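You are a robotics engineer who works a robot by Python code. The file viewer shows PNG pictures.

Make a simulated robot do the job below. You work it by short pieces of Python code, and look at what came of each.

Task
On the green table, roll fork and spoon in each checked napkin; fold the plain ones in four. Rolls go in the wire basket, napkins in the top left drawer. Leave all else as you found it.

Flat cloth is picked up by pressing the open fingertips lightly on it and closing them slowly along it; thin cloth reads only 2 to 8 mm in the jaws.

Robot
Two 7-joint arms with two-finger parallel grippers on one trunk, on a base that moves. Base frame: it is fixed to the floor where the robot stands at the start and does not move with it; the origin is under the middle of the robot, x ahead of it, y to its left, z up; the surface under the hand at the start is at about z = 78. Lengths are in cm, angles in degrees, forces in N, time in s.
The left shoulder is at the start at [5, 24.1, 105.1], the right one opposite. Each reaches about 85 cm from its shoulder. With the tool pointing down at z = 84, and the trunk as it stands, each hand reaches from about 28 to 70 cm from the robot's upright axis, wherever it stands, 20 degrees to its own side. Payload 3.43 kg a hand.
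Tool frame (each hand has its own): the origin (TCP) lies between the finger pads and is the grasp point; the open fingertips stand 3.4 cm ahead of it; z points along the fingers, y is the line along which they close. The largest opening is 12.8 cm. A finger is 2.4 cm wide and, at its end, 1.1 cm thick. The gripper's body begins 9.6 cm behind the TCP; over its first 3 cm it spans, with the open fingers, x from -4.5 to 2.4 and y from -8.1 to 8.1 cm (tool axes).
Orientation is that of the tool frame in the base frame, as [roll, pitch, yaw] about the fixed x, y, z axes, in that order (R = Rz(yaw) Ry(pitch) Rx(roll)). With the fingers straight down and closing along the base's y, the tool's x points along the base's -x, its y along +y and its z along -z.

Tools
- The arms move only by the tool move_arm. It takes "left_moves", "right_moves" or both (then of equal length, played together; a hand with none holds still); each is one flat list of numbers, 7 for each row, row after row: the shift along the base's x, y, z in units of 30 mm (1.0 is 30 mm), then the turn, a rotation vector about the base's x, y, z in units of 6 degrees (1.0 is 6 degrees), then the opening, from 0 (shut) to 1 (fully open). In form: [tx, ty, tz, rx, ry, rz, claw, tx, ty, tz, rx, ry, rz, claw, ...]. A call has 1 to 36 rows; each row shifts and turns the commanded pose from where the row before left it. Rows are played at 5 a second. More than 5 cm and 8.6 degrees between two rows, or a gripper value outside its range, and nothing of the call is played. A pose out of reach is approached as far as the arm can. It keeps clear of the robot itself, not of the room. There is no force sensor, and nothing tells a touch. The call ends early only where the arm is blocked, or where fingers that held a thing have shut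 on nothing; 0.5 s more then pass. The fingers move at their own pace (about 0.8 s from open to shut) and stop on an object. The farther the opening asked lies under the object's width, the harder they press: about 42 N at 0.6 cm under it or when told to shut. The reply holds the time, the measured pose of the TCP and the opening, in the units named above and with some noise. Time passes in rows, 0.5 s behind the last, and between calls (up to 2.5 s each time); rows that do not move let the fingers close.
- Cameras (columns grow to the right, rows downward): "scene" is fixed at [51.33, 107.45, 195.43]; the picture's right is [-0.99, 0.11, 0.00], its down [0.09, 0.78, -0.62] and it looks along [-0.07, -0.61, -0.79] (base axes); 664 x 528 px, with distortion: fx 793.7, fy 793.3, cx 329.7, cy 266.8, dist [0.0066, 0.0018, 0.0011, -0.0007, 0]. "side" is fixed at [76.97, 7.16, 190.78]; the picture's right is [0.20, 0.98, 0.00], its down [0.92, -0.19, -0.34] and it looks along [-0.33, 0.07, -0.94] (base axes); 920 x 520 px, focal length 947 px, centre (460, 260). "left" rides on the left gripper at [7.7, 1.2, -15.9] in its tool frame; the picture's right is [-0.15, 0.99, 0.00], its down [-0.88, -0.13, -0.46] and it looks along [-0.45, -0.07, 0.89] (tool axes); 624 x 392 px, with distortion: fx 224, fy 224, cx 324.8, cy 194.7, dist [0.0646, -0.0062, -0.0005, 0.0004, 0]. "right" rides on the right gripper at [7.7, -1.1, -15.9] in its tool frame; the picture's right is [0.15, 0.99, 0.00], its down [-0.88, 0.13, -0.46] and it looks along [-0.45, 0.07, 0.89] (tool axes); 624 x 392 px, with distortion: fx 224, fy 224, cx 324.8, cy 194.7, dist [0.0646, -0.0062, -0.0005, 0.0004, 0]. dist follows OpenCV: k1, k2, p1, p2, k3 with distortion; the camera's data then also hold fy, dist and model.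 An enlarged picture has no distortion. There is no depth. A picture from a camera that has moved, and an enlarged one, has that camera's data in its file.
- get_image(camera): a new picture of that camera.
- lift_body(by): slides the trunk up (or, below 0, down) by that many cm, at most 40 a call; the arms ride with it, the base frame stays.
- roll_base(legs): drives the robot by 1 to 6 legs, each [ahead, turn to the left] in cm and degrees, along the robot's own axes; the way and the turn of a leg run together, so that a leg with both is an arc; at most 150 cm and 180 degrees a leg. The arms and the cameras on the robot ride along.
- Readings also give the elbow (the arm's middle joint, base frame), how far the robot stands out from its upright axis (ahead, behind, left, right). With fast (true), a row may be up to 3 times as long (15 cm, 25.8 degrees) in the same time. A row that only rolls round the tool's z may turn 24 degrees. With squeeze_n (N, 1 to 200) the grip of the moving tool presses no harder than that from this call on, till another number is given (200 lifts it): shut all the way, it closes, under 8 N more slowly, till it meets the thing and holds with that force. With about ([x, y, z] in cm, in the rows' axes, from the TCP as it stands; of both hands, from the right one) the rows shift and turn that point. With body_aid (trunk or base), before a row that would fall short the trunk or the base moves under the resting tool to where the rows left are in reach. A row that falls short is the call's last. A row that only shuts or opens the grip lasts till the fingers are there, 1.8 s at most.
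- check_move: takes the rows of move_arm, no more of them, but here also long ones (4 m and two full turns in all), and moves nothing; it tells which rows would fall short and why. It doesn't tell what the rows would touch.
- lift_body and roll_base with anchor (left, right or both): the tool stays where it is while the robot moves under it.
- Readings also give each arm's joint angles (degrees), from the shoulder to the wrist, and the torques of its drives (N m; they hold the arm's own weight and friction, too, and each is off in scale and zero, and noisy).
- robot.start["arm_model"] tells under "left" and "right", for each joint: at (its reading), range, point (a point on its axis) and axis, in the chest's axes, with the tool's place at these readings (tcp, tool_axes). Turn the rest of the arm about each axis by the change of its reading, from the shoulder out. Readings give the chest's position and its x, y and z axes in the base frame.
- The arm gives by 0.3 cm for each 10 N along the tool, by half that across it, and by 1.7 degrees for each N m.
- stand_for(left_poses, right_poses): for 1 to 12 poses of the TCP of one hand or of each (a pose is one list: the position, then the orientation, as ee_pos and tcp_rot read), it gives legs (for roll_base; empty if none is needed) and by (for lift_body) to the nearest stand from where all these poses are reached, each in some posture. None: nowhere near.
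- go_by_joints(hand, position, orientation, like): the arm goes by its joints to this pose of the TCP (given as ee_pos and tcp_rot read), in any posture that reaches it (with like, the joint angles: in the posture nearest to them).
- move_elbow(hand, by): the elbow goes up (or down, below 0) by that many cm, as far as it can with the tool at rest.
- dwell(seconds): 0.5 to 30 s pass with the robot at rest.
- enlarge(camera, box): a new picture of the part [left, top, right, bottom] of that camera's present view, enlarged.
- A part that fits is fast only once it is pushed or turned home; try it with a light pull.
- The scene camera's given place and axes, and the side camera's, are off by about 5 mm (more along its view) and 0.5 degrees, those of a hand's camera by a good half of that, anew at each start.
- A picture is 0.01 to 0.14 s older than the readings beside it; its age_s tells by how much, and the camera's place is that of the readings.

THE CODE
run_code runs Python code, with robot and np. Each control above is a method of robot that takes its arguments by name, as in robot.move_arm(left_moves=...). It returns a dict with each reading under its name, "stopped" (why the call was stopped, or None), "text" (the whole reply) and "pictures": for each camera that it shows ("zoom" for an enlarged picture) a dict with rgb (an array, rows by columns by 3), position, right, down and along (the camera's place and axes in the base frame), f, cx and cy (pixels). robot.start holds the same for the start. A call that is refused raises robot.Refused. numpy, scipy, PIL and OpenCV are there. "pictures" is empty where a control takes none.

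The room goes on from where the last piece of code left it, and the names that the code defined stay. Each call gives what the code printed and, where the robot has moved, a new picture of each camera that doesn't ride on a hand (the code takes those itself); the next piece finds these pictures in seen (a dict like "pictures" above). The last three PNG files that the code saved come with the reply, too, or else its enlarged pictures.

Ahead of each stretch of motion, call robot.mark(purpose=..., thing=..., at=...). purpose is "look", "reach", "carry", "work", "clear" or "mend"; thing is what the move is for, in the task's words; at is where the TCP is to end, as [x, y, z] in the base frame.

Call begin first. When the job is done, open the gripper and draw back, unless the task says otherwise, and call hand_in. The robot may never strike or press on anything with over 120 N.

Request:
begin()

```text
The code runs in /workdir/runs/start0.
t: 0.0
left_ee_pos: [37.71, 37.96, 92.72]
left_tcp_rot: [179.8, 0.0, -179.9]
left_grip_width: 12.82
left_joint angles: [-20.0, 113.8, 28.1, 112.4, 112.8, -87.3, 31.8]
left_joint torques: [7.46, 8.29, 6.17, -2.2, -0.07, -0.04, -0.02]
left_elbow: [11.2, 52.1, 117.0]
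right_ee_pos: [44.02, 0.96, 100.36]
right_tcp_rot: [179.9, 0.0, -180.0]
right_grip_width: 12.82
right_joint angles: [116.1, 8.1, -90.3, 77.6, -65.3, 98.4, -108.7]
right_joint torques: [13.65, 1.97, 6.02, -1.91, 0.03, 0.0, -0.01]
right_elbow: [32.8, -26.5, 118.7]
trunk travel left (down, up): [-22.2, 17.9]
robot x, y, heading: [0.08, -0.17, -0.1]
stands out: [48.0, 28.0, 59.0, 32.0]
chest position: [0.0, 0.0, 105.05]
chest axes: [[1.0, 0.0, 0.0], [0.0, 1.0, 0.0], [0.0, 0.0, 1.0]]
at 0 s; pictures: scene, side
```

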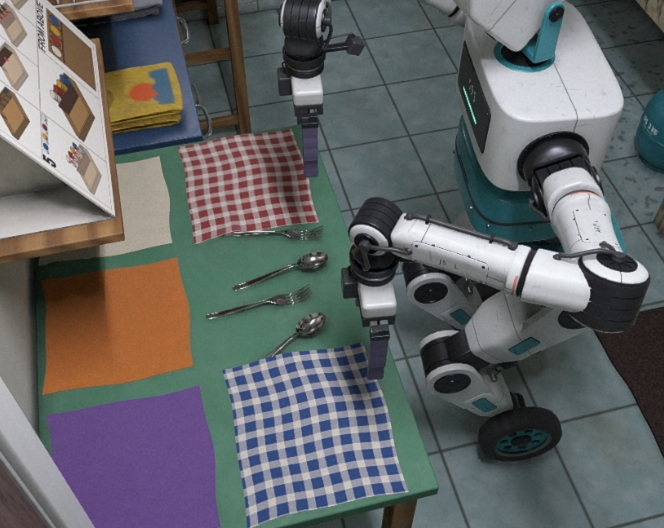

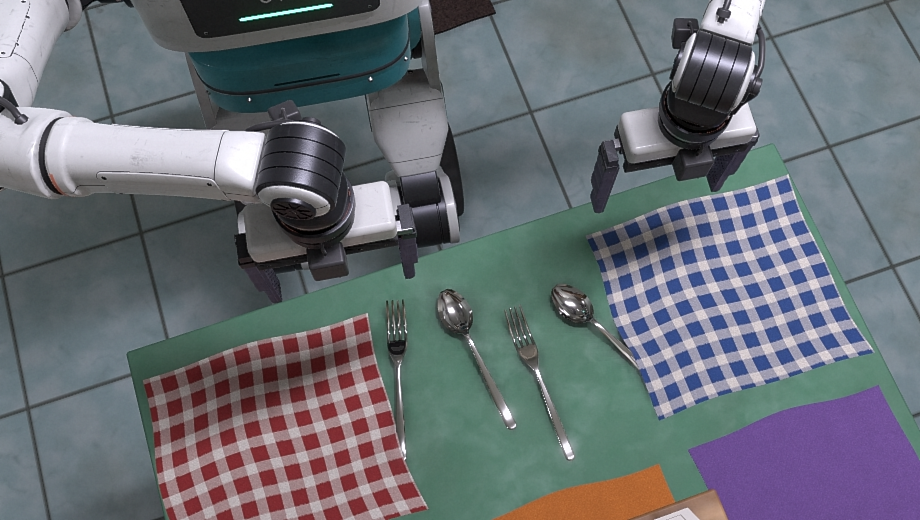

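```python
import numpy as np, cv2, json
from PIL import Image
print(robot.start.keys())
print(robot.start['arm_model'])
for k,v in robot.start['pictures'].items():
    print(k,{a:b for a,b in v.items() if a!='rgb'})
L=robot.get_image(camera='left'); R=robot.get_image(camera='right')
print(L['text'])
for n,r in (('left',L),('right',R)):
    p=r['pictures'][n]
    print({a:b for a,b in p.items() if a!='rgb'})
    Image.fromarray(p['rgb']).resize((1248,784),Image.LANCZOS).save(n+'.png')
print([m for m in dir(robot) if not m.startswith('_')])
```

```text
dict_keys(['stopped', 'text', 't', 'left_ee_pos', 'left_tcp_rot', 'left_grip_width', 'left_joint angles', 'left_joint torques', 'left_elbow', 'right_ee_pos', 'right_tcp_rot', 'right_grip_width', 'right_joint angles', 'right_joint torques', 'right_elbow', 'trunk travel left (down, up)', 'robot x, y, heading', 'stands out', 'chest position', 'chest axes', 'pictures', 'arm_model'])
{'left': {'at': [-20.02, 113.8, 28.12, 112.44, 112.85, -87.3, 31.78], 'range': [[-66.0, 170.0], [-23.0, 147.0], [-147.0, 147.0], [2.0, 144.0], [-164.0, 164.0], [-115.0, 115.0], [-172.0, 172.0]], 'point': [[5.0, 17.68, 0.0], [5.0, 24.12, 0.0], [6.28, 32.62, 3.53], [11.24, 52.1, 11.96], [20.39, 48.6, 12.27], [37.73, 37.89, 11.26], [37.72, 37.91, 5.76]], 'axis': [[0.0, -1.0, 0.0], [0.9396, 0.0, -0.3423], [-0.1382, -0.915, -0.3792], [0.1666, 0.3559, -0.9195], [-0.8497, 0.525, 0.0493], [-0.5258, -0.8506, -0.0022], [0.0006, -0.003, 1.0]], 'slides': [False, False, False, False, False, False, False], 'tcp': [37.71, 37.96, -12.34], 'tool_axes': [[-1.0, -0.001, 0.0006], [-0.001, 1.0, 0.003], [-0.0006, 0.003, -1.0]]}, 'right': {'at': [116.09, 8.08, -90.33, 77.58, -65.28, 98.44, -108.66], 'range': [[-66.0, 170.0], [-23.0, 147.0], [-147.0, 147.0], [2.0, 144.0],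 [-164.0, 164.0], [-115.0, 115.0], [-172.0, 172.0]], 'point': [[5.0, -17.67, 0.0], [5.0, -24.11, 0.0], [13.27, -25.42, 4.05], [32.82, -26.49, 13.61], [37.55, -18.2, 15.87], [44.01, 0.91, 18.91], [44.01, 0.92, 13.41]], 'axis': [[0.0, -1.0, 0.0], [0.4398, 0.0, -0.8981], [0.8892, -0.1406, 0.4355], [-0.4391, 0.0057, 0.8984], [0.317, 0.9367, 0.149], [-0.9473, 0.3205, 0.0005], [0.0002, 0.0023, -1.0]], 'slides': [False, False, False, False, False, False, False], 'tcp': [44.02, 0.96, -4.69], 'tool_axes': [[-1.0, 0.0006, -0.0002], [0.0006, 1.0, 0.0023], [0.0002, 0.0023, -1.0]]}}
scene {'position': array([ 51.33, 107.45, 195.43]), 'right': array([-0.9941,  0.1087,  0.    ]), 'down': array([ 0.0856,  0.7826, -0.6166]), 'along': array([-0.067 , -0.613 , -0.7873]), 'f': 793.7, 'cx': 329.7, 'cy': 266.8, 'fy': 793.3, 'dist': array([ 0.0066,  0.0018,  0.0011, -0.0007,  0.    ]), 'model': 'radial', 'age_s': 0.082}
right {'position': array([ 36.3 ,  -0.26, 116.25]), 'right': array([-0.1462,  0.9892,  0.0017]), 'down': array([0.8799, 0.1293, 0.4572]), 'along': array([ 0.452 ,  0.0684, -0.8894]), 'f': 224.0, 'cx': 324.8, 'cy': 194.7, 'fy': 224.0, 'dist': array([ 0.0646, -0.0062, -0.0005,  0.0004,  0.    ]), 'model': 'radial', 'age_s': 0.05}
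left {'position': array([ 29.97,  39.01, 108.59]), 'right': array([0.1449, 0.9895, 0.0028]), 'down': array([ 0.8804, -0.1302,  0.4559]), 'along': array([ 0.4514, -0.0636, -0.89  ]), 'f': 224.0, 'cx': 324.8, 'cy': 194.7, 'fy': 224.0, 'dist': array([ 0.0646, -0.0062, -0.0005,  0.0004,  0.    ]), 'model': 'radial', 'age_s': 0.043}
side {'position': array([ 76.97,   7.16, 190.78]), 'right': array([0.1965, 0.9805, 0.    ]), 'down': array([ 0.9233, -0.1851, -0.3366]), 'along': array([-0.33  ,  0.0661, -0.9417]), 'f': 946.6, 'cx': 460.0, 'cy': 260.0, 'age_s': 0.105}
taken
{'position': array([ 29.97,  39.01, 108.59]), 'right': array([0.1449, 0.9895, 0.0028]), 'down': array([ 0.8804, -0.1302,  0.4559]), 'along': array([ 0.4514, -0.0636, -0.89  ]), 'f': 224.0, 'cx': 324.8, 'cy': 194.7, 'fy': 224.0, 'dist': array([ 0.0646, -0.0062, -0.0005,  0.0004,  0.    ]), 'model': 'radial', 'age_s': 0.043}
{'position': array([ 36.3 ,  -0.26, 116.25]), 'right': array([-0.1462,  0.9892,  0.0017]), 'down': array([0.8799, 0.1293, 0.4572]), 'along': array([ 0.452 ,  0.0684, -0.8894]), 'f': 224.0, 'cx': 324.8, 'cy': 194.7, 'fy': 224.0, 'dist': array([ 0.0646, -0.0062, -0.0005,  0.0004,  0.    ]), 'model': 'radial', 'age_s': 0.05}
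['Refused', 'start']
at 0 s; pictures: left.png, right.png
```

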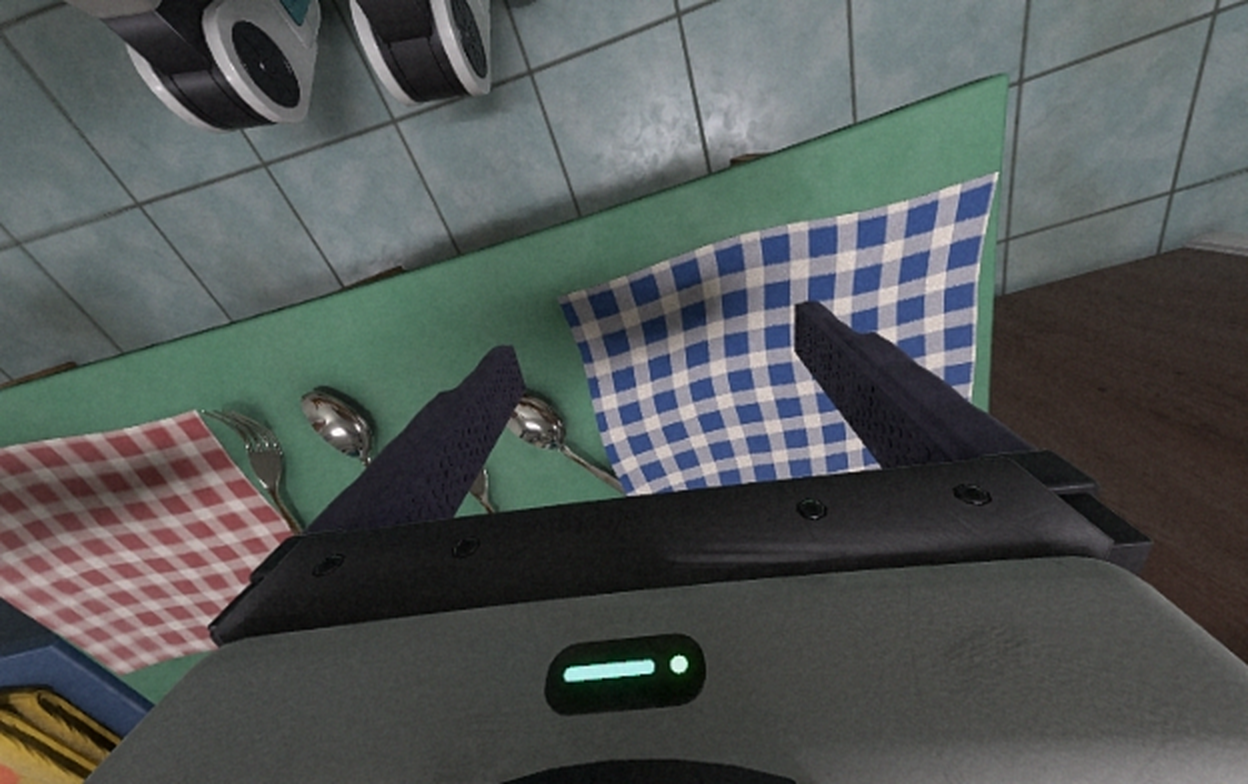

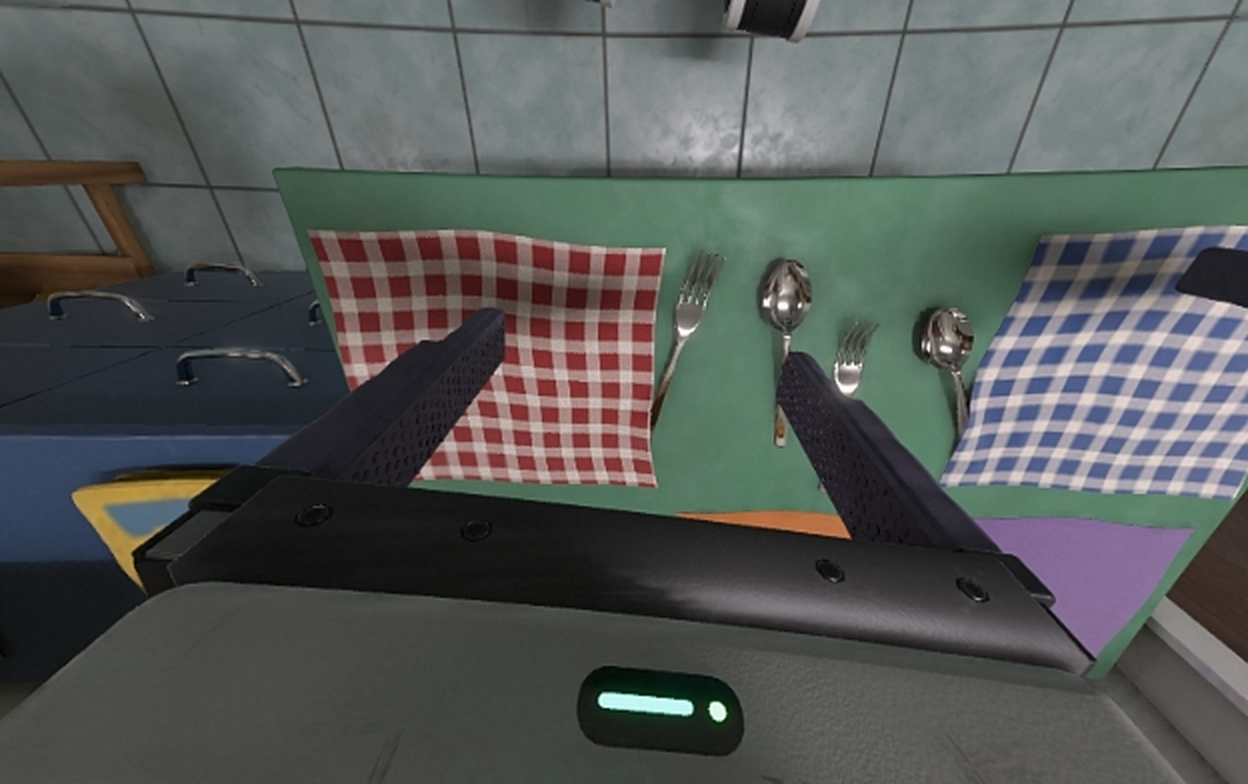

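```python
def zoom(cam,box,name):
    r=robot.enlarge(camera=cam,box=box); p=r['pictures']['zoom']
    Image.fromarray(p['rgb']).save(name); return p
p=zoom('scene',[0,0,332,264],'z1.png'); print(p['rgb'].shape,{a:b for a,b in p.items() if a!='rgb'})
p=zoom('scene',[0,220,450,528],'z2.png')
p=zoom('scene',[0,0,664,528],'z3.png'); print(p['rgb'].shape)
```

```text
(524, 664, 3) {'position': array([ 51.33, 107.45, 195.43]), 'right': array([-0.9941,  0.1087,  0.    ]), 'down': array([ 0.0856,  0.7826, -0.6166]), 'along': array([-0.067 , -0.613 , -0.7873]), 'f': 1572.4, 'cx': 655.5, 'cy': 528.9, 'age_s': 0.082}
(524, 664, 3)
at 0 s; pictures: z1.png, z2.png, z3.png
```

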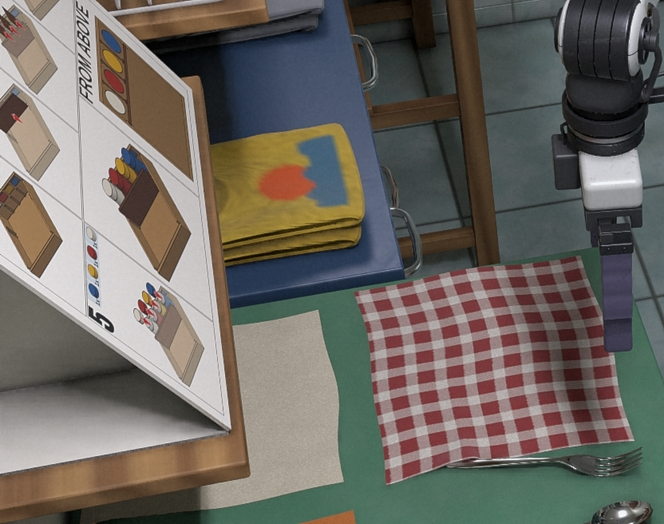

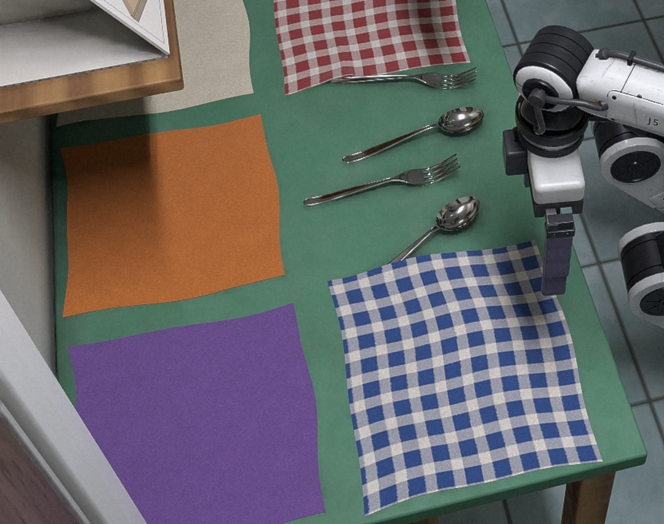

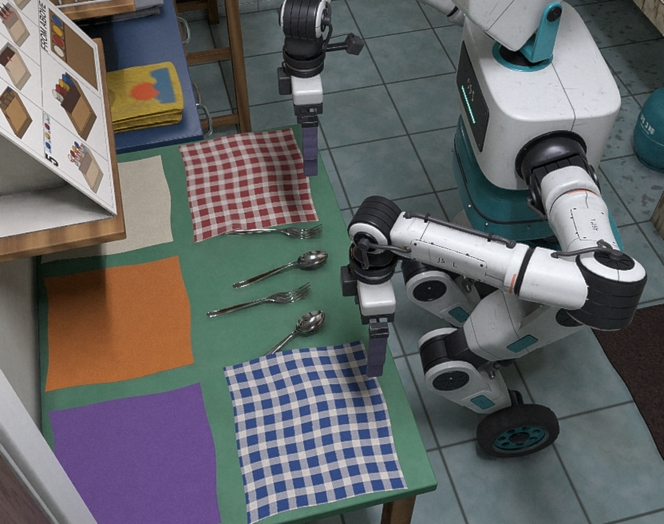

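```python
from scipy.spatial.transform import Rotation as Rot
def proj(p,P):
    P=np.asarray(P,float); d=P-p['position']
    x=d@p['right']; y=d@p['down']; z=d@p['along']
    z=np.where(z<1e-3,np.nan,z)
    a=x/z;b=y/z
    if 'dist' in p and p.get('dist') is not None:
        k1,k2,p1,p2,k3=p['dist']; r2=a*a+b*b
        r2=np.where(r2>5,np.nan,r2)
        f=1+k1*r2+k2*r2**2+k3*r2**3
        a,b=a*f+2*p1*a*b+p2*(r2+2*a*a), b*f+p1*(r2+2*b*b)+2*p2*a*b
    return np.stack([p['f']*a+p['cx'],p.get('fy',p['f'])*b+p['cy']],-1)
def ray(p,uv):
    u,v=uv
    a=(u-p['cx'])/p['f']; b=(v-p['cy'])/p.get('fy',p['f'])
    if 'dist' in p and p.get('dist') is not None:
        k1,k2,p1,p2,k3=p['dist']; a0,b0=a,b
        for i in range(30):
            r2=a*a+b*b; f=1+k1*r2+k2*r2**2+k3*r2**3
            a,b=(a0-2*p1*a*b-p2*(r2+2*a*a))/f,(b0-p1*(r2+2*b*b)-2*p2*a*b)/f
    d=a*p['right']+b*p['down']+p['along']; return d/np.linalg.norm(d)
def onz(p,uv,z=78.0):
    d=ray(p,uv); t=(z-p['position'][2])/d[2]; return p['position']+t*d
def tri(*obs):
    A=np.zeros((3,3));b=np.zeros(3)
    for p,uv in obs:
        d=ray(p,uv);M=np.eye(3)-np.outer(d,d);A+=M;b+=M@p['position']
    X=np.linalg.solve(A,b)
    return X.round(2),[round(float(np.linalg.norm(np.cross(X-p['position'],ray(p,uv)))),2) for p,uv in obs]
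def ortho(p,xr,yr,z=78.0,s=8,grid=10,name=None):
    # picture: up=+x, left=+y
    xs=np.arange(xr[1],xr[0],-1/s); ys=np.arange(yr[1],yr[0],-1/s)
    X,Y=np.meshgrid(xs,ys,indexing='ij')
    uv=proj(p,np.stack([X,Y,np.full_like(X,z)],-1)); uv=np.nan_to_num(uv,nan=-10).astype(np.float32)
    im=cv2.remap(p['rgb'],uv[...,0],uv[...,1],cv2.INTER_CUBIC)
    if grid:
        im=im.copy(); ov=im.copy()
        for x in np.arange(np.ceil(xr[0]/grid)*grid,xr[1],grid):
            r=int(round((xr[1]-x)*s)); cv2.line(ov,(0,r),(im.shape[1],r),(255,255,0),1)
        for y in np.arange(np.ceil(yr[0]/grid)*grid,yr[1],grid):
            c=int(round((yr[1]-y)*s)); cv2.line(ov,(c,0),(c,im.shape[0]),(255,255,0),1)
        im=cv2.addWeighted(im,0.65,ov,0.35,0)
        for x in np.arange(np.ceil(xr[0]/grid)*grid,xr[1],grid):
            r=int(round((xr[1]-x)*s)); cv2.putText(im,'%g'%x,(2,r-2),0,0.4,(255,255,0),1)
        for y in np.arange(np.ceil(yr[0]/grid)*grid,yr[1],grid):
            c=int(round((yr[1]-y)*s)); cv2.putText(im,'%g'%y,(c+2,12),0,0.4,(255,255,0),1)
    if name: Image.fromarray(im).save(name)
    return im
S0=robot.start['pictures']
ortho(S0['scene'],(20,115),(-60,80),name='o1.png')
ortho(S0['side'],(20,115),(-60,80),name='o2.png')
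ortho(S0['right'],(20,115),(-60,80),name='o3.png');
```

```text
at 0 s; pictures: o1.png, o2.png, o3.png
```

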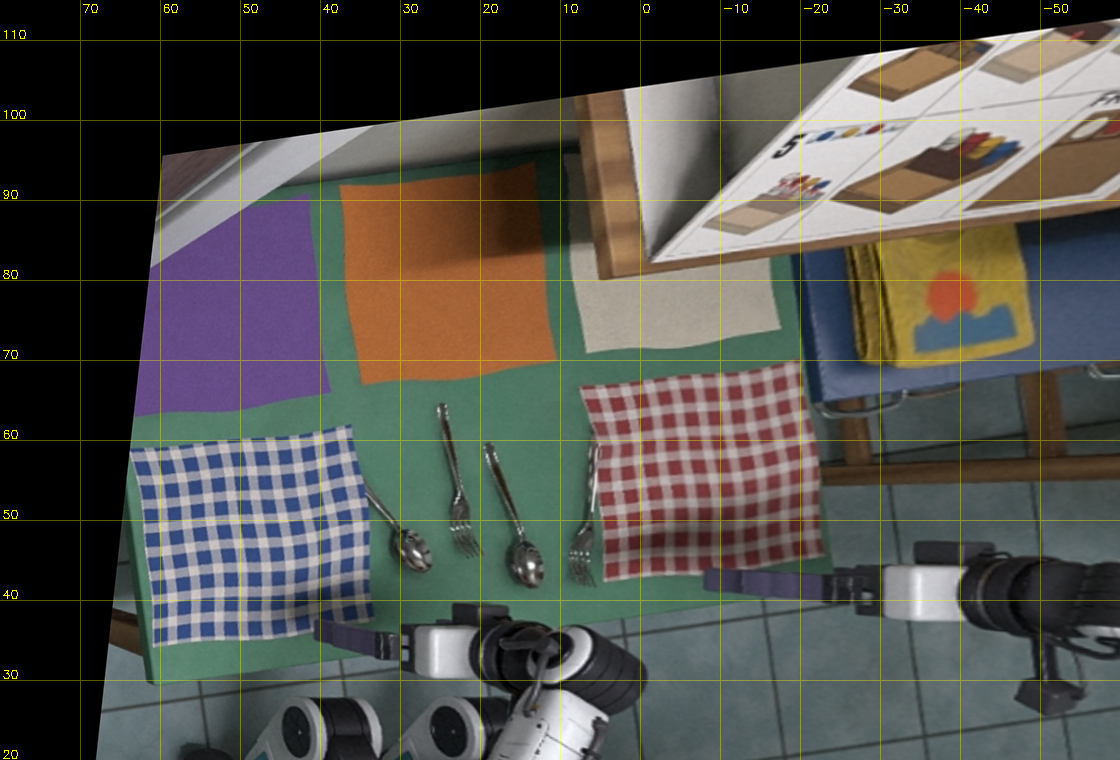

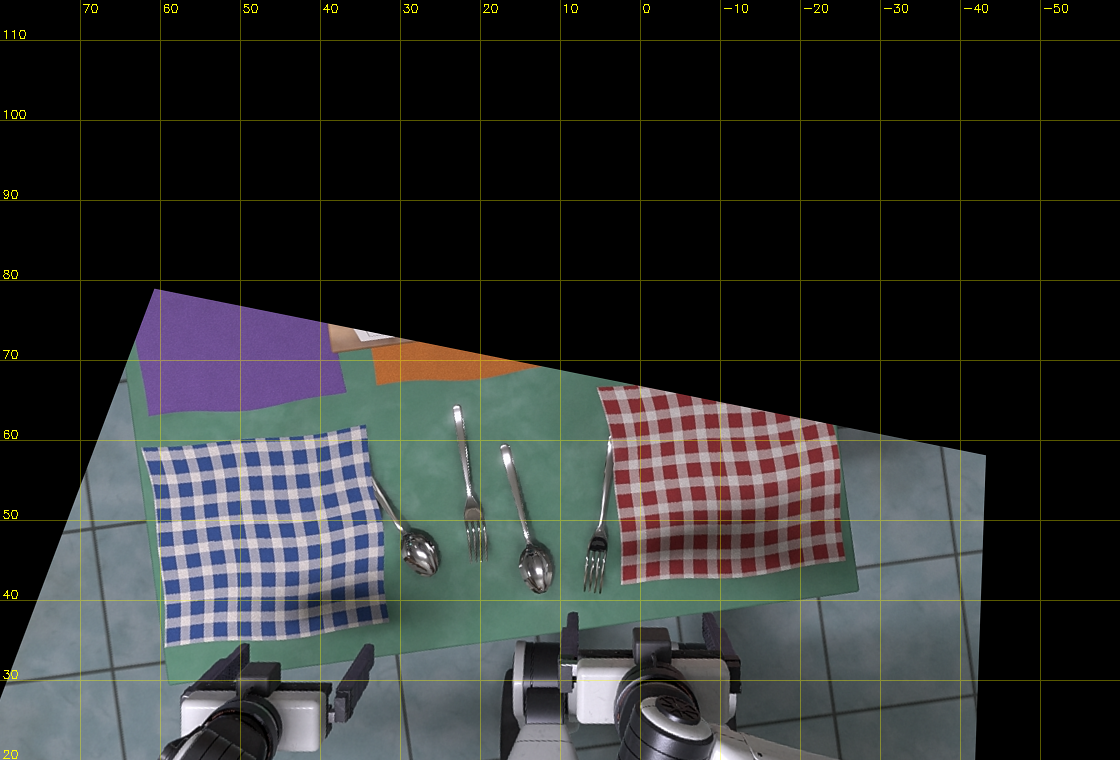

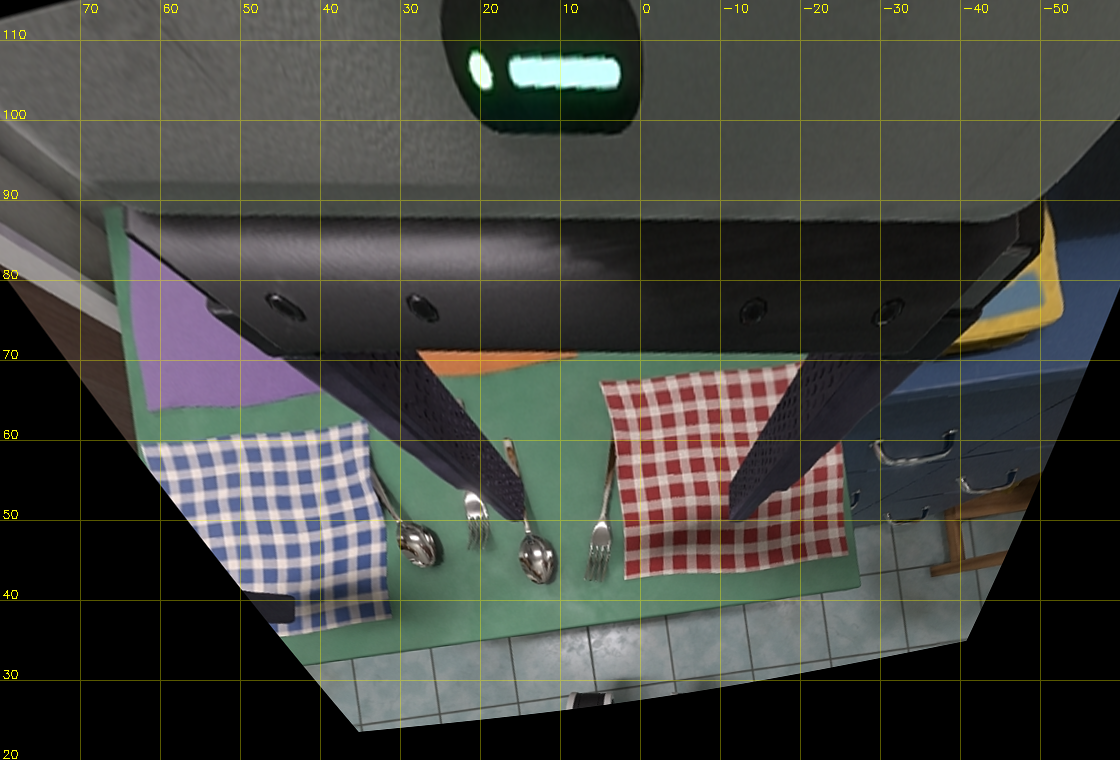

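```python
pa=zoom('side',[340,260,700,480],'z1.png')
pb=zoom('scene',[60,0,260,160],'z2.png')
pc=zoom('right',[0,40,200,340],'z3.png')
```

```text
at 0 s; pictures: z1.png, z2.png, z3.png
```

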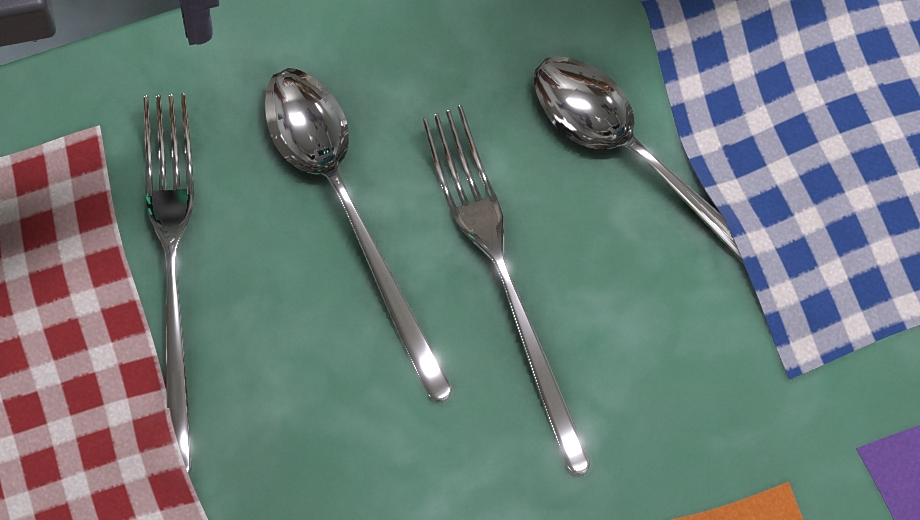

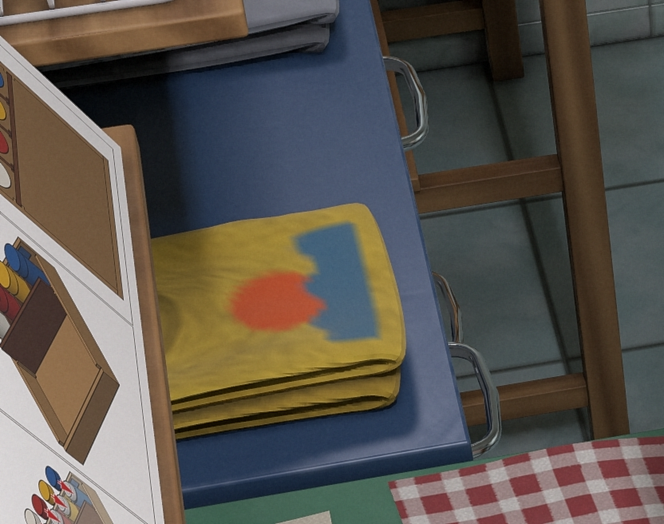

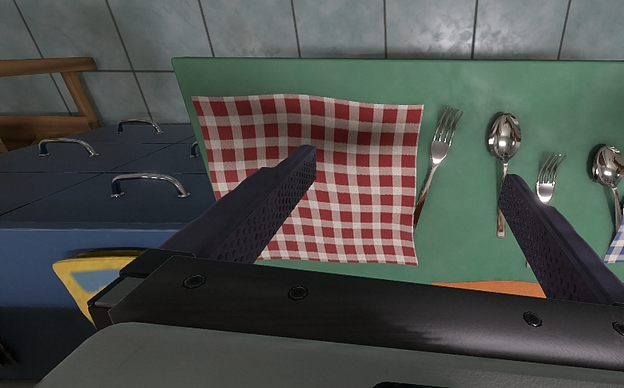

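```python
pa=zoom('side',[600,420,777,520],'z1.png')
pb=zoom('scene',[60,170,186,270],'z2.png')
pc=zoom('scene',[30,0,180,120],'z3.png')
```

```text
at 0 s; pictures: z1.png, z2.png, z3.png
```

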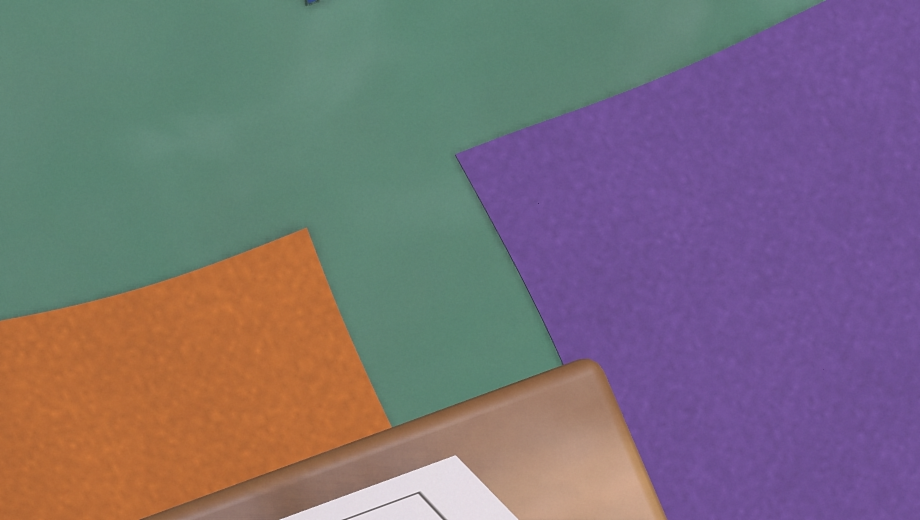

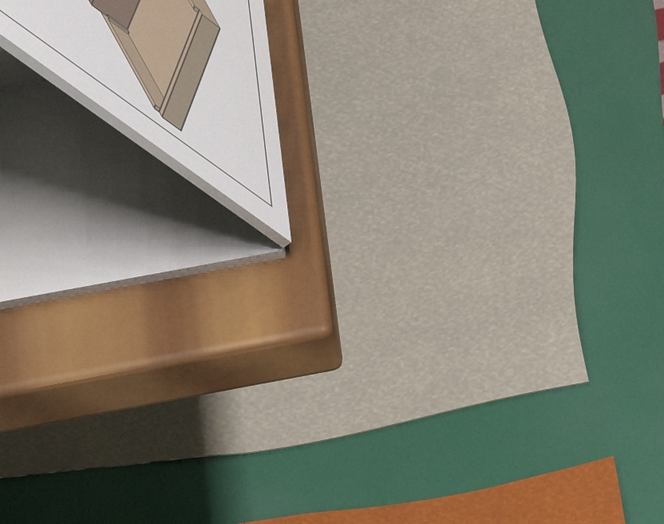

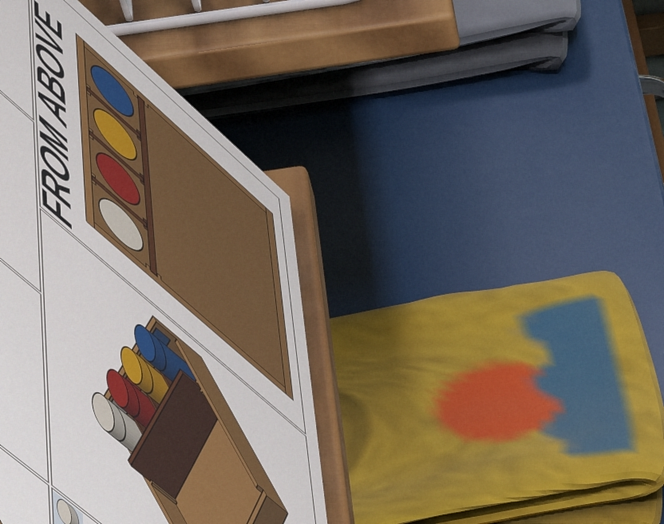

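```python
print('shelf corner top',tri((pa,(598,362)),(pb,(329,335))))
print('card corner',tri((pa,(456,456)),(pb,(291,243))))
zs=tri((pa,(598,362)),(pb,(329,335)))[0][2]
print('shelf far corner',onz(pc,(306,168),zs))
print('shelf2 corner at the same z',onz(pc,(456,27),zs), [onz(pc,(456,27),z).round(1) for z in (90,100,110,120,130)])
# sub-pixel features from the zooms
pr=zoom('right',[120,60,420,260],'z1.png')
pl=zoom('left',[220,20,540,260],'z2.png')
ps=zoom('side',[100,280,520,520],'z3.png')
```

```text
shelf corner top (array([ 72.82,  30.24, 108.16]), [0.14, 0.14])
card corner (array([ 73.85,  27.36, 108.89]), [0.15, 0.15])
shelf far corner [ 79.49524502 -17.00982112 108.16      ]
shelf2 corner at the same z [ 73.75233362 -26.4154939  108.16      ] [array([ 78.4, -54.3,  90. ]), array([ 75.8, -38.9, 100. ]), array([ 73.3, -23.6, 110. ]), array([ 70.7,  -8.3, 120. ]), array([ 68.1,   7.1, 130. ])]
at 0 s; pictures: z1.png, z2.png, z3.png
```

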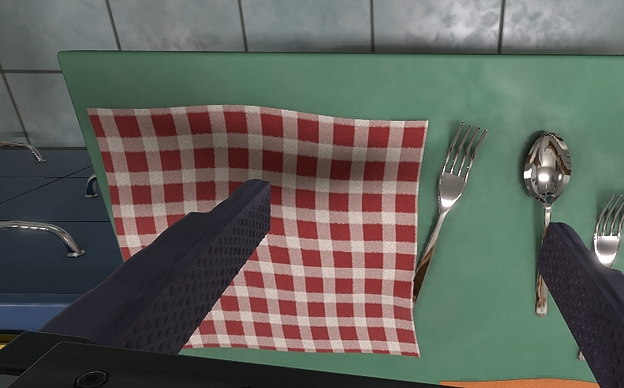

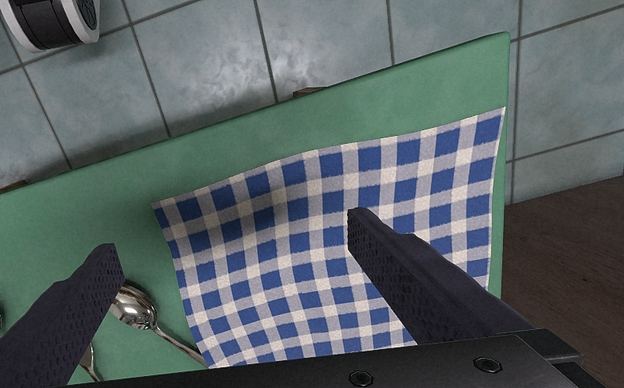

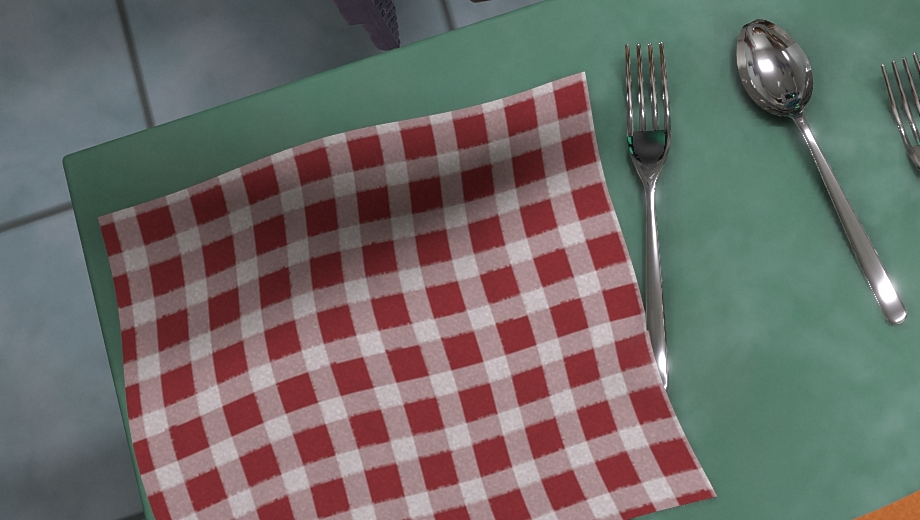

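```python
def Rm(rpy): return Rot.from_euler('xyz',rpy,degrees=True).as_matrix()
P0={'scene':robot.enlarge(camera='scene',box=[150,110,664,528])['pictures']['zoom'],
    'side':S0['side'],'left':S0['left'],'right':S0['right']}
P0['scene']=S0['scene']
s=10
XR,YR=(25,80),(-32,68)
O={k:ortho(P0[k],XR,YR,z=78.2,s=s,grid=0) for k in P0}
def px(x,y): return ((YR[1]-y)*s,(XR[1]-x)*s)
def g(im):
    a=im.astype(np.float32).mean(-1); a=cv2.GaussianBlur(a,(0,0),1.5); return a-cv2.GaussianBlur(a,(0,0),15)
G={k:g(O[k]) for k in O}
init={'scene':(0.2,2.3),'left':(0,0),'right':(0.5,-0.2)}
pts=[(x,y) for x in (45,50,55,60,64) for y in (-21,-16,-11,-6,-1,2)]+[(x,y) for x in (37,41,46,51,56,59) for y in (34,38,43,48,53,57)]
obs=[]
for i,(x,y) in enumerate(pts):
    c,r=map(int,px(x,y)); h=22
    T=G['side'][r-h:r+h+1,c-h:c+h+1]
    if (O['side'][r-h:r+h+1,c-h:c+h+1].sum(-1)==0).any(): continue
    row=[('side',(x,y))]
    for k in init:
        c2,r2=map(int,px(x+init[k][0],y+init[k][1])); w=10
        W=G[k][r2-h-w:r2+h+w+1,c2-h-w:c2+h+w+1]
        m=cv2.matchTemplate(W,T,cv2.TM_CCOEFF_NORMED); _,mx,_,(a,b)=cv2.minMaxLoc(m)
        if mx>0.88 and 0<a<2*w and 0<b<2*w:
            da=0.5*(m[b,a-1]-m[b,a+1])/(m[b,a-1]-2*m[b,a]+m[b,a+1]); db=0.5*(m[b-1,a]-m[b+1,a])/(m[b-1,a]-2*m[b,a]+m[b+1,a])
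            row.append((k,(XR[1]-(r2+b+db-w)/s,YR[1]-(c2+a+da-w)/s)))
    if len(row)>1:
        obs.append(row); print((x,y),[(k,round(q[0]-x,2),round(q[1]-y,2)) for k,q in row[1:]])
Image.fromarray(O['left']).save('o1.png')
```

```text
(45, -21) [('scene', np.float32(0.4), np.float32(2.76)), ('right', np.float32(0.56), np.float32(-0.31))]
(45, -16) [('scene', np.float32(0.47), np.float32(2.63)), ('right', np.float32(0.57), np.float32(-0.36))]
(45, -11) [('right', np.float32(0.55), np.float32(-0.39))]
(45, -6) [('scene', np.float32(0.32), np.float32(2.5)), ('right', np.float32(0.52), np.float32(-0.4))]
(45, -1) [('scene', np.float32(0.3), np.float32(2.4)), ('right', np.float32(0.52), np.float32(-0.44))]
(45, 2) [('scene', np.float32(0.29), np.float32(2.32)), ('right', np.float32(0.54), np.float32(-0.46))]
(50, -21) [('scene', np.float32(0.35), np.float32(2.82)), ('right', np.float32(0.51), np.float32(-0.29))]
(50, -16) [('scene', np.float32(0.32), np.float32(2.72))]
(50, -11) [('scene', np.float32(0.29), np.float32(2.59))]
(50, -6) [('scene', np.float32(0.26), np.float32(2.54)), ('right', np.float32(0.5), np.float32(-0.39))]
(50, -1) [('scene', np.float32(0.23), np.float32(2.46)), ('right', np.float32(0.47), np.float32(-0.43))]
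(50, 2) [('right', np.float32(0.49), np.float32(-0.44))]
(55, -21) [('scene', np.float32(0.3), np.float32(2.83))]
(55, -16) [('scene', np.float32(0.29), np.float32(2.72))]
(55, -11) [('scene', np.float32(0.25), np.float32(2.63))]
(55, -6) [('scene', np.float32(0.23), np.float32(2.56)), ('right', np.float32(0.46), np.float32(-0.38))]
(55, -1) [('scene', np.float32(0.21), np.float32(2.47)), ('right', np.float32(0.48), np.float32(-0.4))]
(55, 2) [('right', np.float32(0.45), np.float32(-0.42))]
(60, -21) [('scene', np.float32(0.3), np.float32(2.84))]
(60, -16) [('scene', np.float32(0.23), np.float32(2.72))]
(60, -11) [('scene', np.float32(0.2), np.float32(2.67)), ('right', np.float32(0.47), np.float32(-0.32))]
(60, -6) [('scene', np.float32(0.2), np.float32(2.56)), ('right', np.float32(0.46), np.float32(-0.37))]
(60, -1) [('scene', np.float32(0.16), np.float32(2.43)), ('right', np.float32(0.47), np.float32(-0.4))]
(64, -1) [('scene', np.float32(0.17), np.float32(2.51)), ('right', np.float32(0.46), np.float32(-0.39))]
(64, 2) [('scene', np.float32(0.13), np.float32(2.45)), ('right', np.float32(0.44), np.float32(-0.41))]
(37, 34) [('left', np.float32(-0.03), np.float32(0.13)), ('right', np.float32(0.42), np.float32(-0.5))]
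(37, 38) [('left', np.float32(-0.02), np.float32(0.04)), ('right', np.float32(0.4), np.float32(-0.45))]
(37, 43) [('scene', np.float32(0.03), np.float32(1.86)), ('left', np.float32(-0.06), np.float32(-0.01))]
(37, 48) [('scene', np.float32(-0.01), np.float32(1.83)), ('left', np.float32(-0.11), np.float32(-0.07))]
(37, 53) [('scene', np.float32(-0.04), np.float32(1.79)), ('left', np.float32(-0.15), np.float32(-0.11))]
(37, 57) [('scene', np.float32(-0.08), np.float32(1.76)), ('left', np.float32(-0.19), np.float32(-0.13))]
(41, 34) [('scene', np.float32(0.07), np.float32(1.96)), ('left', np.float32(-0.09), np.float32(0.17)), ('right', np.float32(0.4), np.float32(-0.47))]
(41, 38) [('scene', np.float32(0.04), np.float32(1.92)), ('left', np.float32(-0.11), np.float32(0.09)), ('right', np.float32(0.38), np.float32(-0.42))]
(41, 43) [('scene', np.float32(0.01), np.float32(1.88)), ('left', np.float32(-0.11), np.float32(0.02)), ('right', np.float32(0.37), np.float32(-0.42))]
(41, 48) [('scene', np.float32(-0.03), np.float32(1.86))]
(41, 53) [('scene', np.float32(-0.06), np.float32(1.84)), ('left', np.float32(-0.23), np.float32(-0.05))]
(41, 57) [('scene', np.float32(-0.08), np.float32(1.8)), ('left', np.float32(-0.25), np.float32(-0.09))]
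(46, 34) [('scene', np.float32(0.04), np.float32(1.99)), ('left', np.float32(-0.17), np.float32(0.2)), ('right', np.float32(0.4), np.float32(-0.45))]
(46, 38) [('scene', np.float32(0.03), np.float32(1.93)), ('left', np.float32(-0.16), np.float32(0.13)), ('right', np.float32(0.39), np.float32(-0.39))]
(46, 43) [('scene', np.float32(-0.01), np.float32(1.93)), ('left', np.float32(-0.21), np.float32(0.08)), ('right', np.float32(0.35), np.float32(-0.42))]
(46, 48) [('scene', np.float32(-0.04), np.float32(1.91)), ('right', np.float32(0.34), np.float32(-0.42))]
(46, 53) [('scene', np.float32(-0.07), np.float32(1.86))]
(46, 57) [('scene', np.float32(-0.1), np.float32(1.84))]
(51, 34) [('scene', np.float32(0.06), np.float32(1.9)), ('right', np.float32(0.41), np.float32(-0.34))]
(51, 38) [('scene', np.float32(0.01), np.float32(1.99)), ('left', np.float32(-0.26), np.float32(0.18)), ('right', np.float32(0.36), np.float32(-0.42))]
(51, 43) [('scene', np.float32(-0.03), np.float32(1.94)), ('left', np.float32(-0.27), np.float32(0.12)), ('right', np.float32(0.36), np.float32(-0.38))]
(51, 48) [('scene', np.float32(-0.06), np.float32(1.9)), ('left', np.float32(-0.28), np.float32(0.07)), ('right', np.float32(0.35), np.float32(-0.37))]
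(51, 53) [('scene', np.float32(-0.08), np.float32(1.86)), ('right', np.float32(0.33), np.float32(-0.34))]
(51, 57) [('scene', np.float32(-0.1), np.float32(1.84))]
(56, 34) [('scene', np.float32(0.11), np.float32(1.7))]
(56, 38) [('scene', np.float32(-0.01), np.float32(1.99)), ('right', np.float32(0.43), np.float32(-0.36))]
(56, 43) [('scene', np.float32(-0.04), np.float32(1.99)), ('right', np.float32(0.35), np.float32(-0.38))]
(56, 48) [('scene', np.float32(-0.07), np.float32(1.93)), ('right', np.float32(0.38), np.float32(-0.33))]
(56, 53) [('scene', np.float32(-0.1), np.float32(1.9)), ('right', np.float32(0.34), np.float32(-0.31))]
(56, 57) [('scene', np.float32(-0.12), np.float32(1.89)), ('right', np.float32(0.33), np.float32(-0.28))]
(59, 34) [('scene', np.float32(0.04), np.float32(1.84)), ('right', np.float32(0.53), np.float32(-0.23))]
(59, 38) [('scene', np.float32(0.0), np.float32(1.94)), ('right', np.float32(0.46), np.float32(-0.3))]
(59, 43) [('scene', np.float32(-0.05), np.float32(1.99)), ('right', np.float32(0.37), np.float32(-0.35))]
(59, 48) [('scene', np.float32(-0.07), np.float32(1.93)), ('right', np.float32(0.41), np.float32(-0.31))]
(59, 53) [('scene', np.float32(-0.1), np.float32(1.89)), ('right', np.float32(0.41), np.float32(-0.25))]
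(59, 57) [('scene', np.float32(-0.11), np.float32(1.89)), ('right', np.float32(0.38), np.float32(-0.26))]
at 0 s; pictures: o1.png
```

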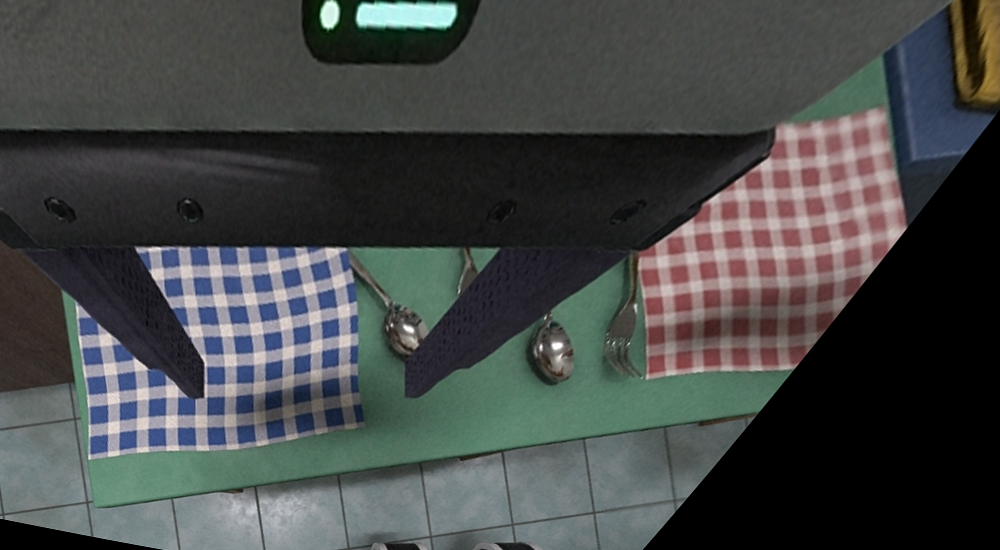

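```python
from scipy.optimize import least_squares
for row in obs:
    x,y=row[0][1]
    if y<10:
        c,r=map(int,px(x,y)); h=22; T=G['side'][r-h:r+h+1,c-h:c+h+1]
        k='left'; c2,r2=map(int,px(x,y+0.9)); w=10
        W=G[k][r2-h-w:r2+h+w+1,c2-h-w:c2+h+w+1]
        m=cv2.matchTemplate(W,T,cv2.TM_CCOEFF_NORMED); _,mx,_,(a,b)=cv2.minMaxLoc(m)
        if mx>0.85 and 0<a<2*w and 0<b<2*w:
            row.append((k,(XR[1]-(r2+b-w)/s,YR[1]-(c2+a-w)/s))); print(x,y,row[-1])
obs=[r for r in obs if not (r[0][1][1]==34 and r[0][1][0]>=51)]
pix=[[(k,proj(P0[k],[q[0],q[1],78.2])) for k,q in row] for row in obs]
def corr(p,v):
    # v: shift (cm) and turn (deg) in the camera's own axes
    A=np.stack([p['right'],p['down'],p['along']],1)
    q=dict(p); q['position']=p['position']+A@v[:3]
    B=A@Rot.from_rotvec(np.radians(v[3:])).as_matrix()
    q['right'],q['down'],q['along']=B[:,0],B[:,1],B[:,2]; return q
keys=['scene','side','left','right']
sig={'scene':[.5,.5,.8,.5,.5,.5],'side':[.5,.5,.8,.5,.5,.5],'left':[.25]*3+[.28]*3,'right':[.25]*3+[.28]*3}
def res(v):
    C={k:corr(P0[k],v[6*i:6*i+6]) for i,k in enumerate(keys)}; z=v[24]; out=[]
    for row in pix:
        Q=np.array([onz(C[k],uv,z)[:2] for k,uv in row]); out+=list(((Q-Q.mean(0))/0.04).ravel())
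    for i,k in enumerate(keys): out+=list(v[6*i:6*i+6]/sig[k])
    out.append((z-78.2)/0.6)
    return np.array(out)
v0=np.zeros(25); v0[24]=78.2
sol=least_squares(res,v0,loss='soft_l1'); v=sol.x
cov=np.linalg.inv(sol.jac.T@sol.jac)
CAL={k:v[6*i:6*i+6].copy() for i,k in enumerate(keys)}
print({k:CAL[k].round(2) for k in CAL},v[24],np.sqrt(cov[24,24]),np.std(sol.fun))
def cam(k): return corr(robot.get_image(camera=k)['pictures'][k],CAL[k])
def zoom(k,box,name=None):
    p=corr(robot.enlarge(camera=k,box=list(box))['pictures']['zoom'],CAL[k])
    if name: Image.fromarray(p['rgb']).save(name)
    return p
```

```text
45 -11 ('left', (45.1, -9.400000000000006))
45 -6 ('left', (45.1, -4.599999999999994))
45 -1 ('left', (45.1, 0.20000000000000284))
45 2 ('left', (45.1, 3.0))
50 -11 ('left', (49.9, -9.400000000000006))
50 -6 ('left', (49.9, -4.599999999999994))
50 -1 ('left', (49.9, 0.20000000000000284))
50 2 ('left', (49.9, 3.0))
55 -16 ('left', (54.8, -14.200000000000003))
55 -11 ('left', (54.7, -9.400000000000006))
55 -6 ('left', (54.7, -4.599999999999994))
60 -16 ('left', (59.6, -14.200000000000003))
60 -11 ('left', (59.6, -9.400000000000006))
{'scene': array([-0.1 , -0.25,  0.32,  0.54, -0.07,  0.03]), 'side': array([-0.47,  0.24, -0.19, -0.08,  0.09, -0.37]), 'left': array([ 0.05,  0.13, -0.17,  0.09, -0.53, -0.11]), 'right': array([ 0.16, -0.16,  0.08,  0.15, -0.02, -0.21])} 77.75039673598917 0.2807483294642215 0.3973398195089024
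at 0 s; pictures: none, as the robot has not moved
```

```python
pa=zoom('scene',[130,0,290,170],'z1.png')
pb=zoom('right',[0,70,190,250],'z2.png')
pc=zoom('left',[0,270,150,392],'z3.png')
AM=robot.start['arm_model']
def fk(h,q,chest=None):
    m=AM[h]; T=np.eye(4); pts=[];axs=[]
    for i in range(7):
        a=np.array(m['axis'][i]);a=a/np.linalg.norm(a);p=np.array(m['point'][i])
        pts.append(T[:3,:3]@p+T[:3,3]); axs.append(T[:3,:3]@a)
        R=Rot.from_rotvec(a*np.radians(q[i]-m['at'][i])).as_matrix()
        M=np.eye(4);M[:3,:3]=R;M[:3,3]=p-R@p; T=T@M
    tcp=T[:3,:3]@np.array(m['tcp'])+T[:3,3]; R=T[:3,:3]@np.array(m['tool_axes']).T
    cp,cR=chest if chest is not None else (np.array([0,0,105.05]),np.eye(3))
    return cR@tcp+cp,cR@R,np.array(pts)@cR.T+cp,np.array(axs)@cR.T
print(fk('right',robot.start['right_joint angles'])[:3])
```

```text
(array([ 44.0276562 ,   0.97327326, 100.38102337]), array([[-9.99999664e-01, -2.76230879e-04,  9.96479869e-04],
       [-2.73379417e-04,  9.99997288e-01,  3.31658405e-03],
       [-9.98769547e-04,  3.31619084e-03, -9.99996669e-01]]), array([[  5.        , -17.67      , 105.05      ],
       [  5.        , -24.11      , 105.05      ],
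       [ 13.26888187, -25.42321427, 109.1012419 ],
       [ 32.81641646, -26.50080399, 118.66542988],
       [ 37.5439677 , -18.21077887, 120.93045589],
       [ 43.99885739,   0.89927649, 123.98094488],
       [ 44.0032385 ,   0.91486751, 118.48095963]]))
at 0 s; pictures: z1.png, z2.png, z3.png
```

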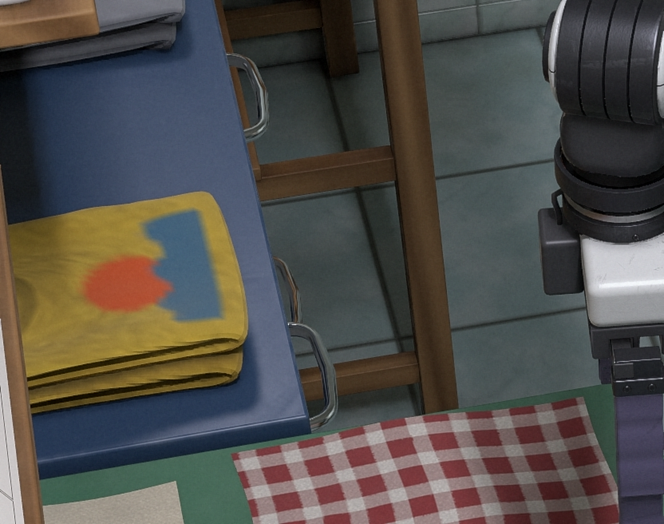

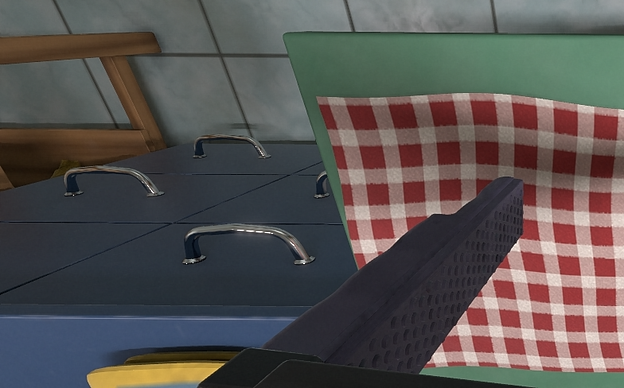

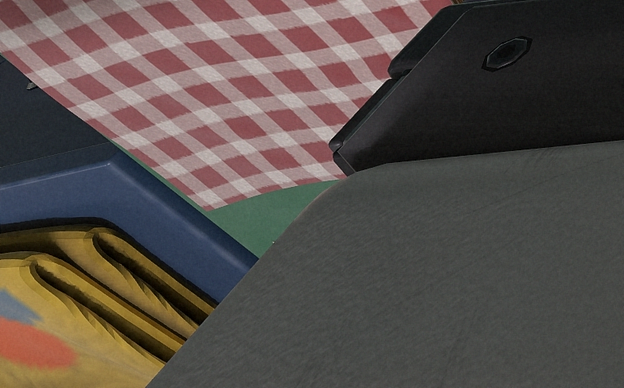

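```python
print('corner',tri((pa,(309,420)),(pc,(112,160))))
print('far foot TL',tri((pa,(292,330)),(pb,(193,260))))
print('near foot TL',tri((pa,(312,425)),(pb,(305,260))))
print('bar mid',tri((pa,(326,372)),(pb,(243,228))))
print('ladder rung-rail',tri((pa,(428,368)),(pb,(112,48))),tri((pa,(410,162)),(pb,(112,48))))
pt=tri((pa,(309,420)),(pc,(112,160)))[0]
print('front edge',onz(pa,(213,0),pt[2]),onz(pb,(0,317),pt[2]),onz(pb,(250,319),pt[2]))
SC=cam('scene');SD=cam('side')
ortho(SC,(25,105),(-35,70),z=77.8,s=10,name='o1.png',grid=5)
ortho(SD,(25,105),(-35,70),z=77.8,s=10,name='o2.png',grid=5);
```

```text
corner (array([ 64.99, -25.53,  77.77]), [0.01, 0.01])
far foot TL (array([ 67.6 , -48.85,  67.24]), [0.41, 0.41])
near foot TL (array([ 66.1 , -37.36,  66.96]), [0.17, 0.17])
bar mid (array([ 65.04, -46.11,  64.16]), [0.26, 0.26])
ladder rung-rail (array([  59.29, -111.18,    8.26]), [0.08, 0.08]) (array([ 50.97, -46.73,  77.51]), [7.49, 7.49])
front edge [ 72.56482498 -78.82189401  77.77      ] [ 69.75600861 -57.78852604  77.77      ] [ 66.59112958 -35.4043192   77.77      ]
at 0 s; pictures: o1.png, o2.png
```

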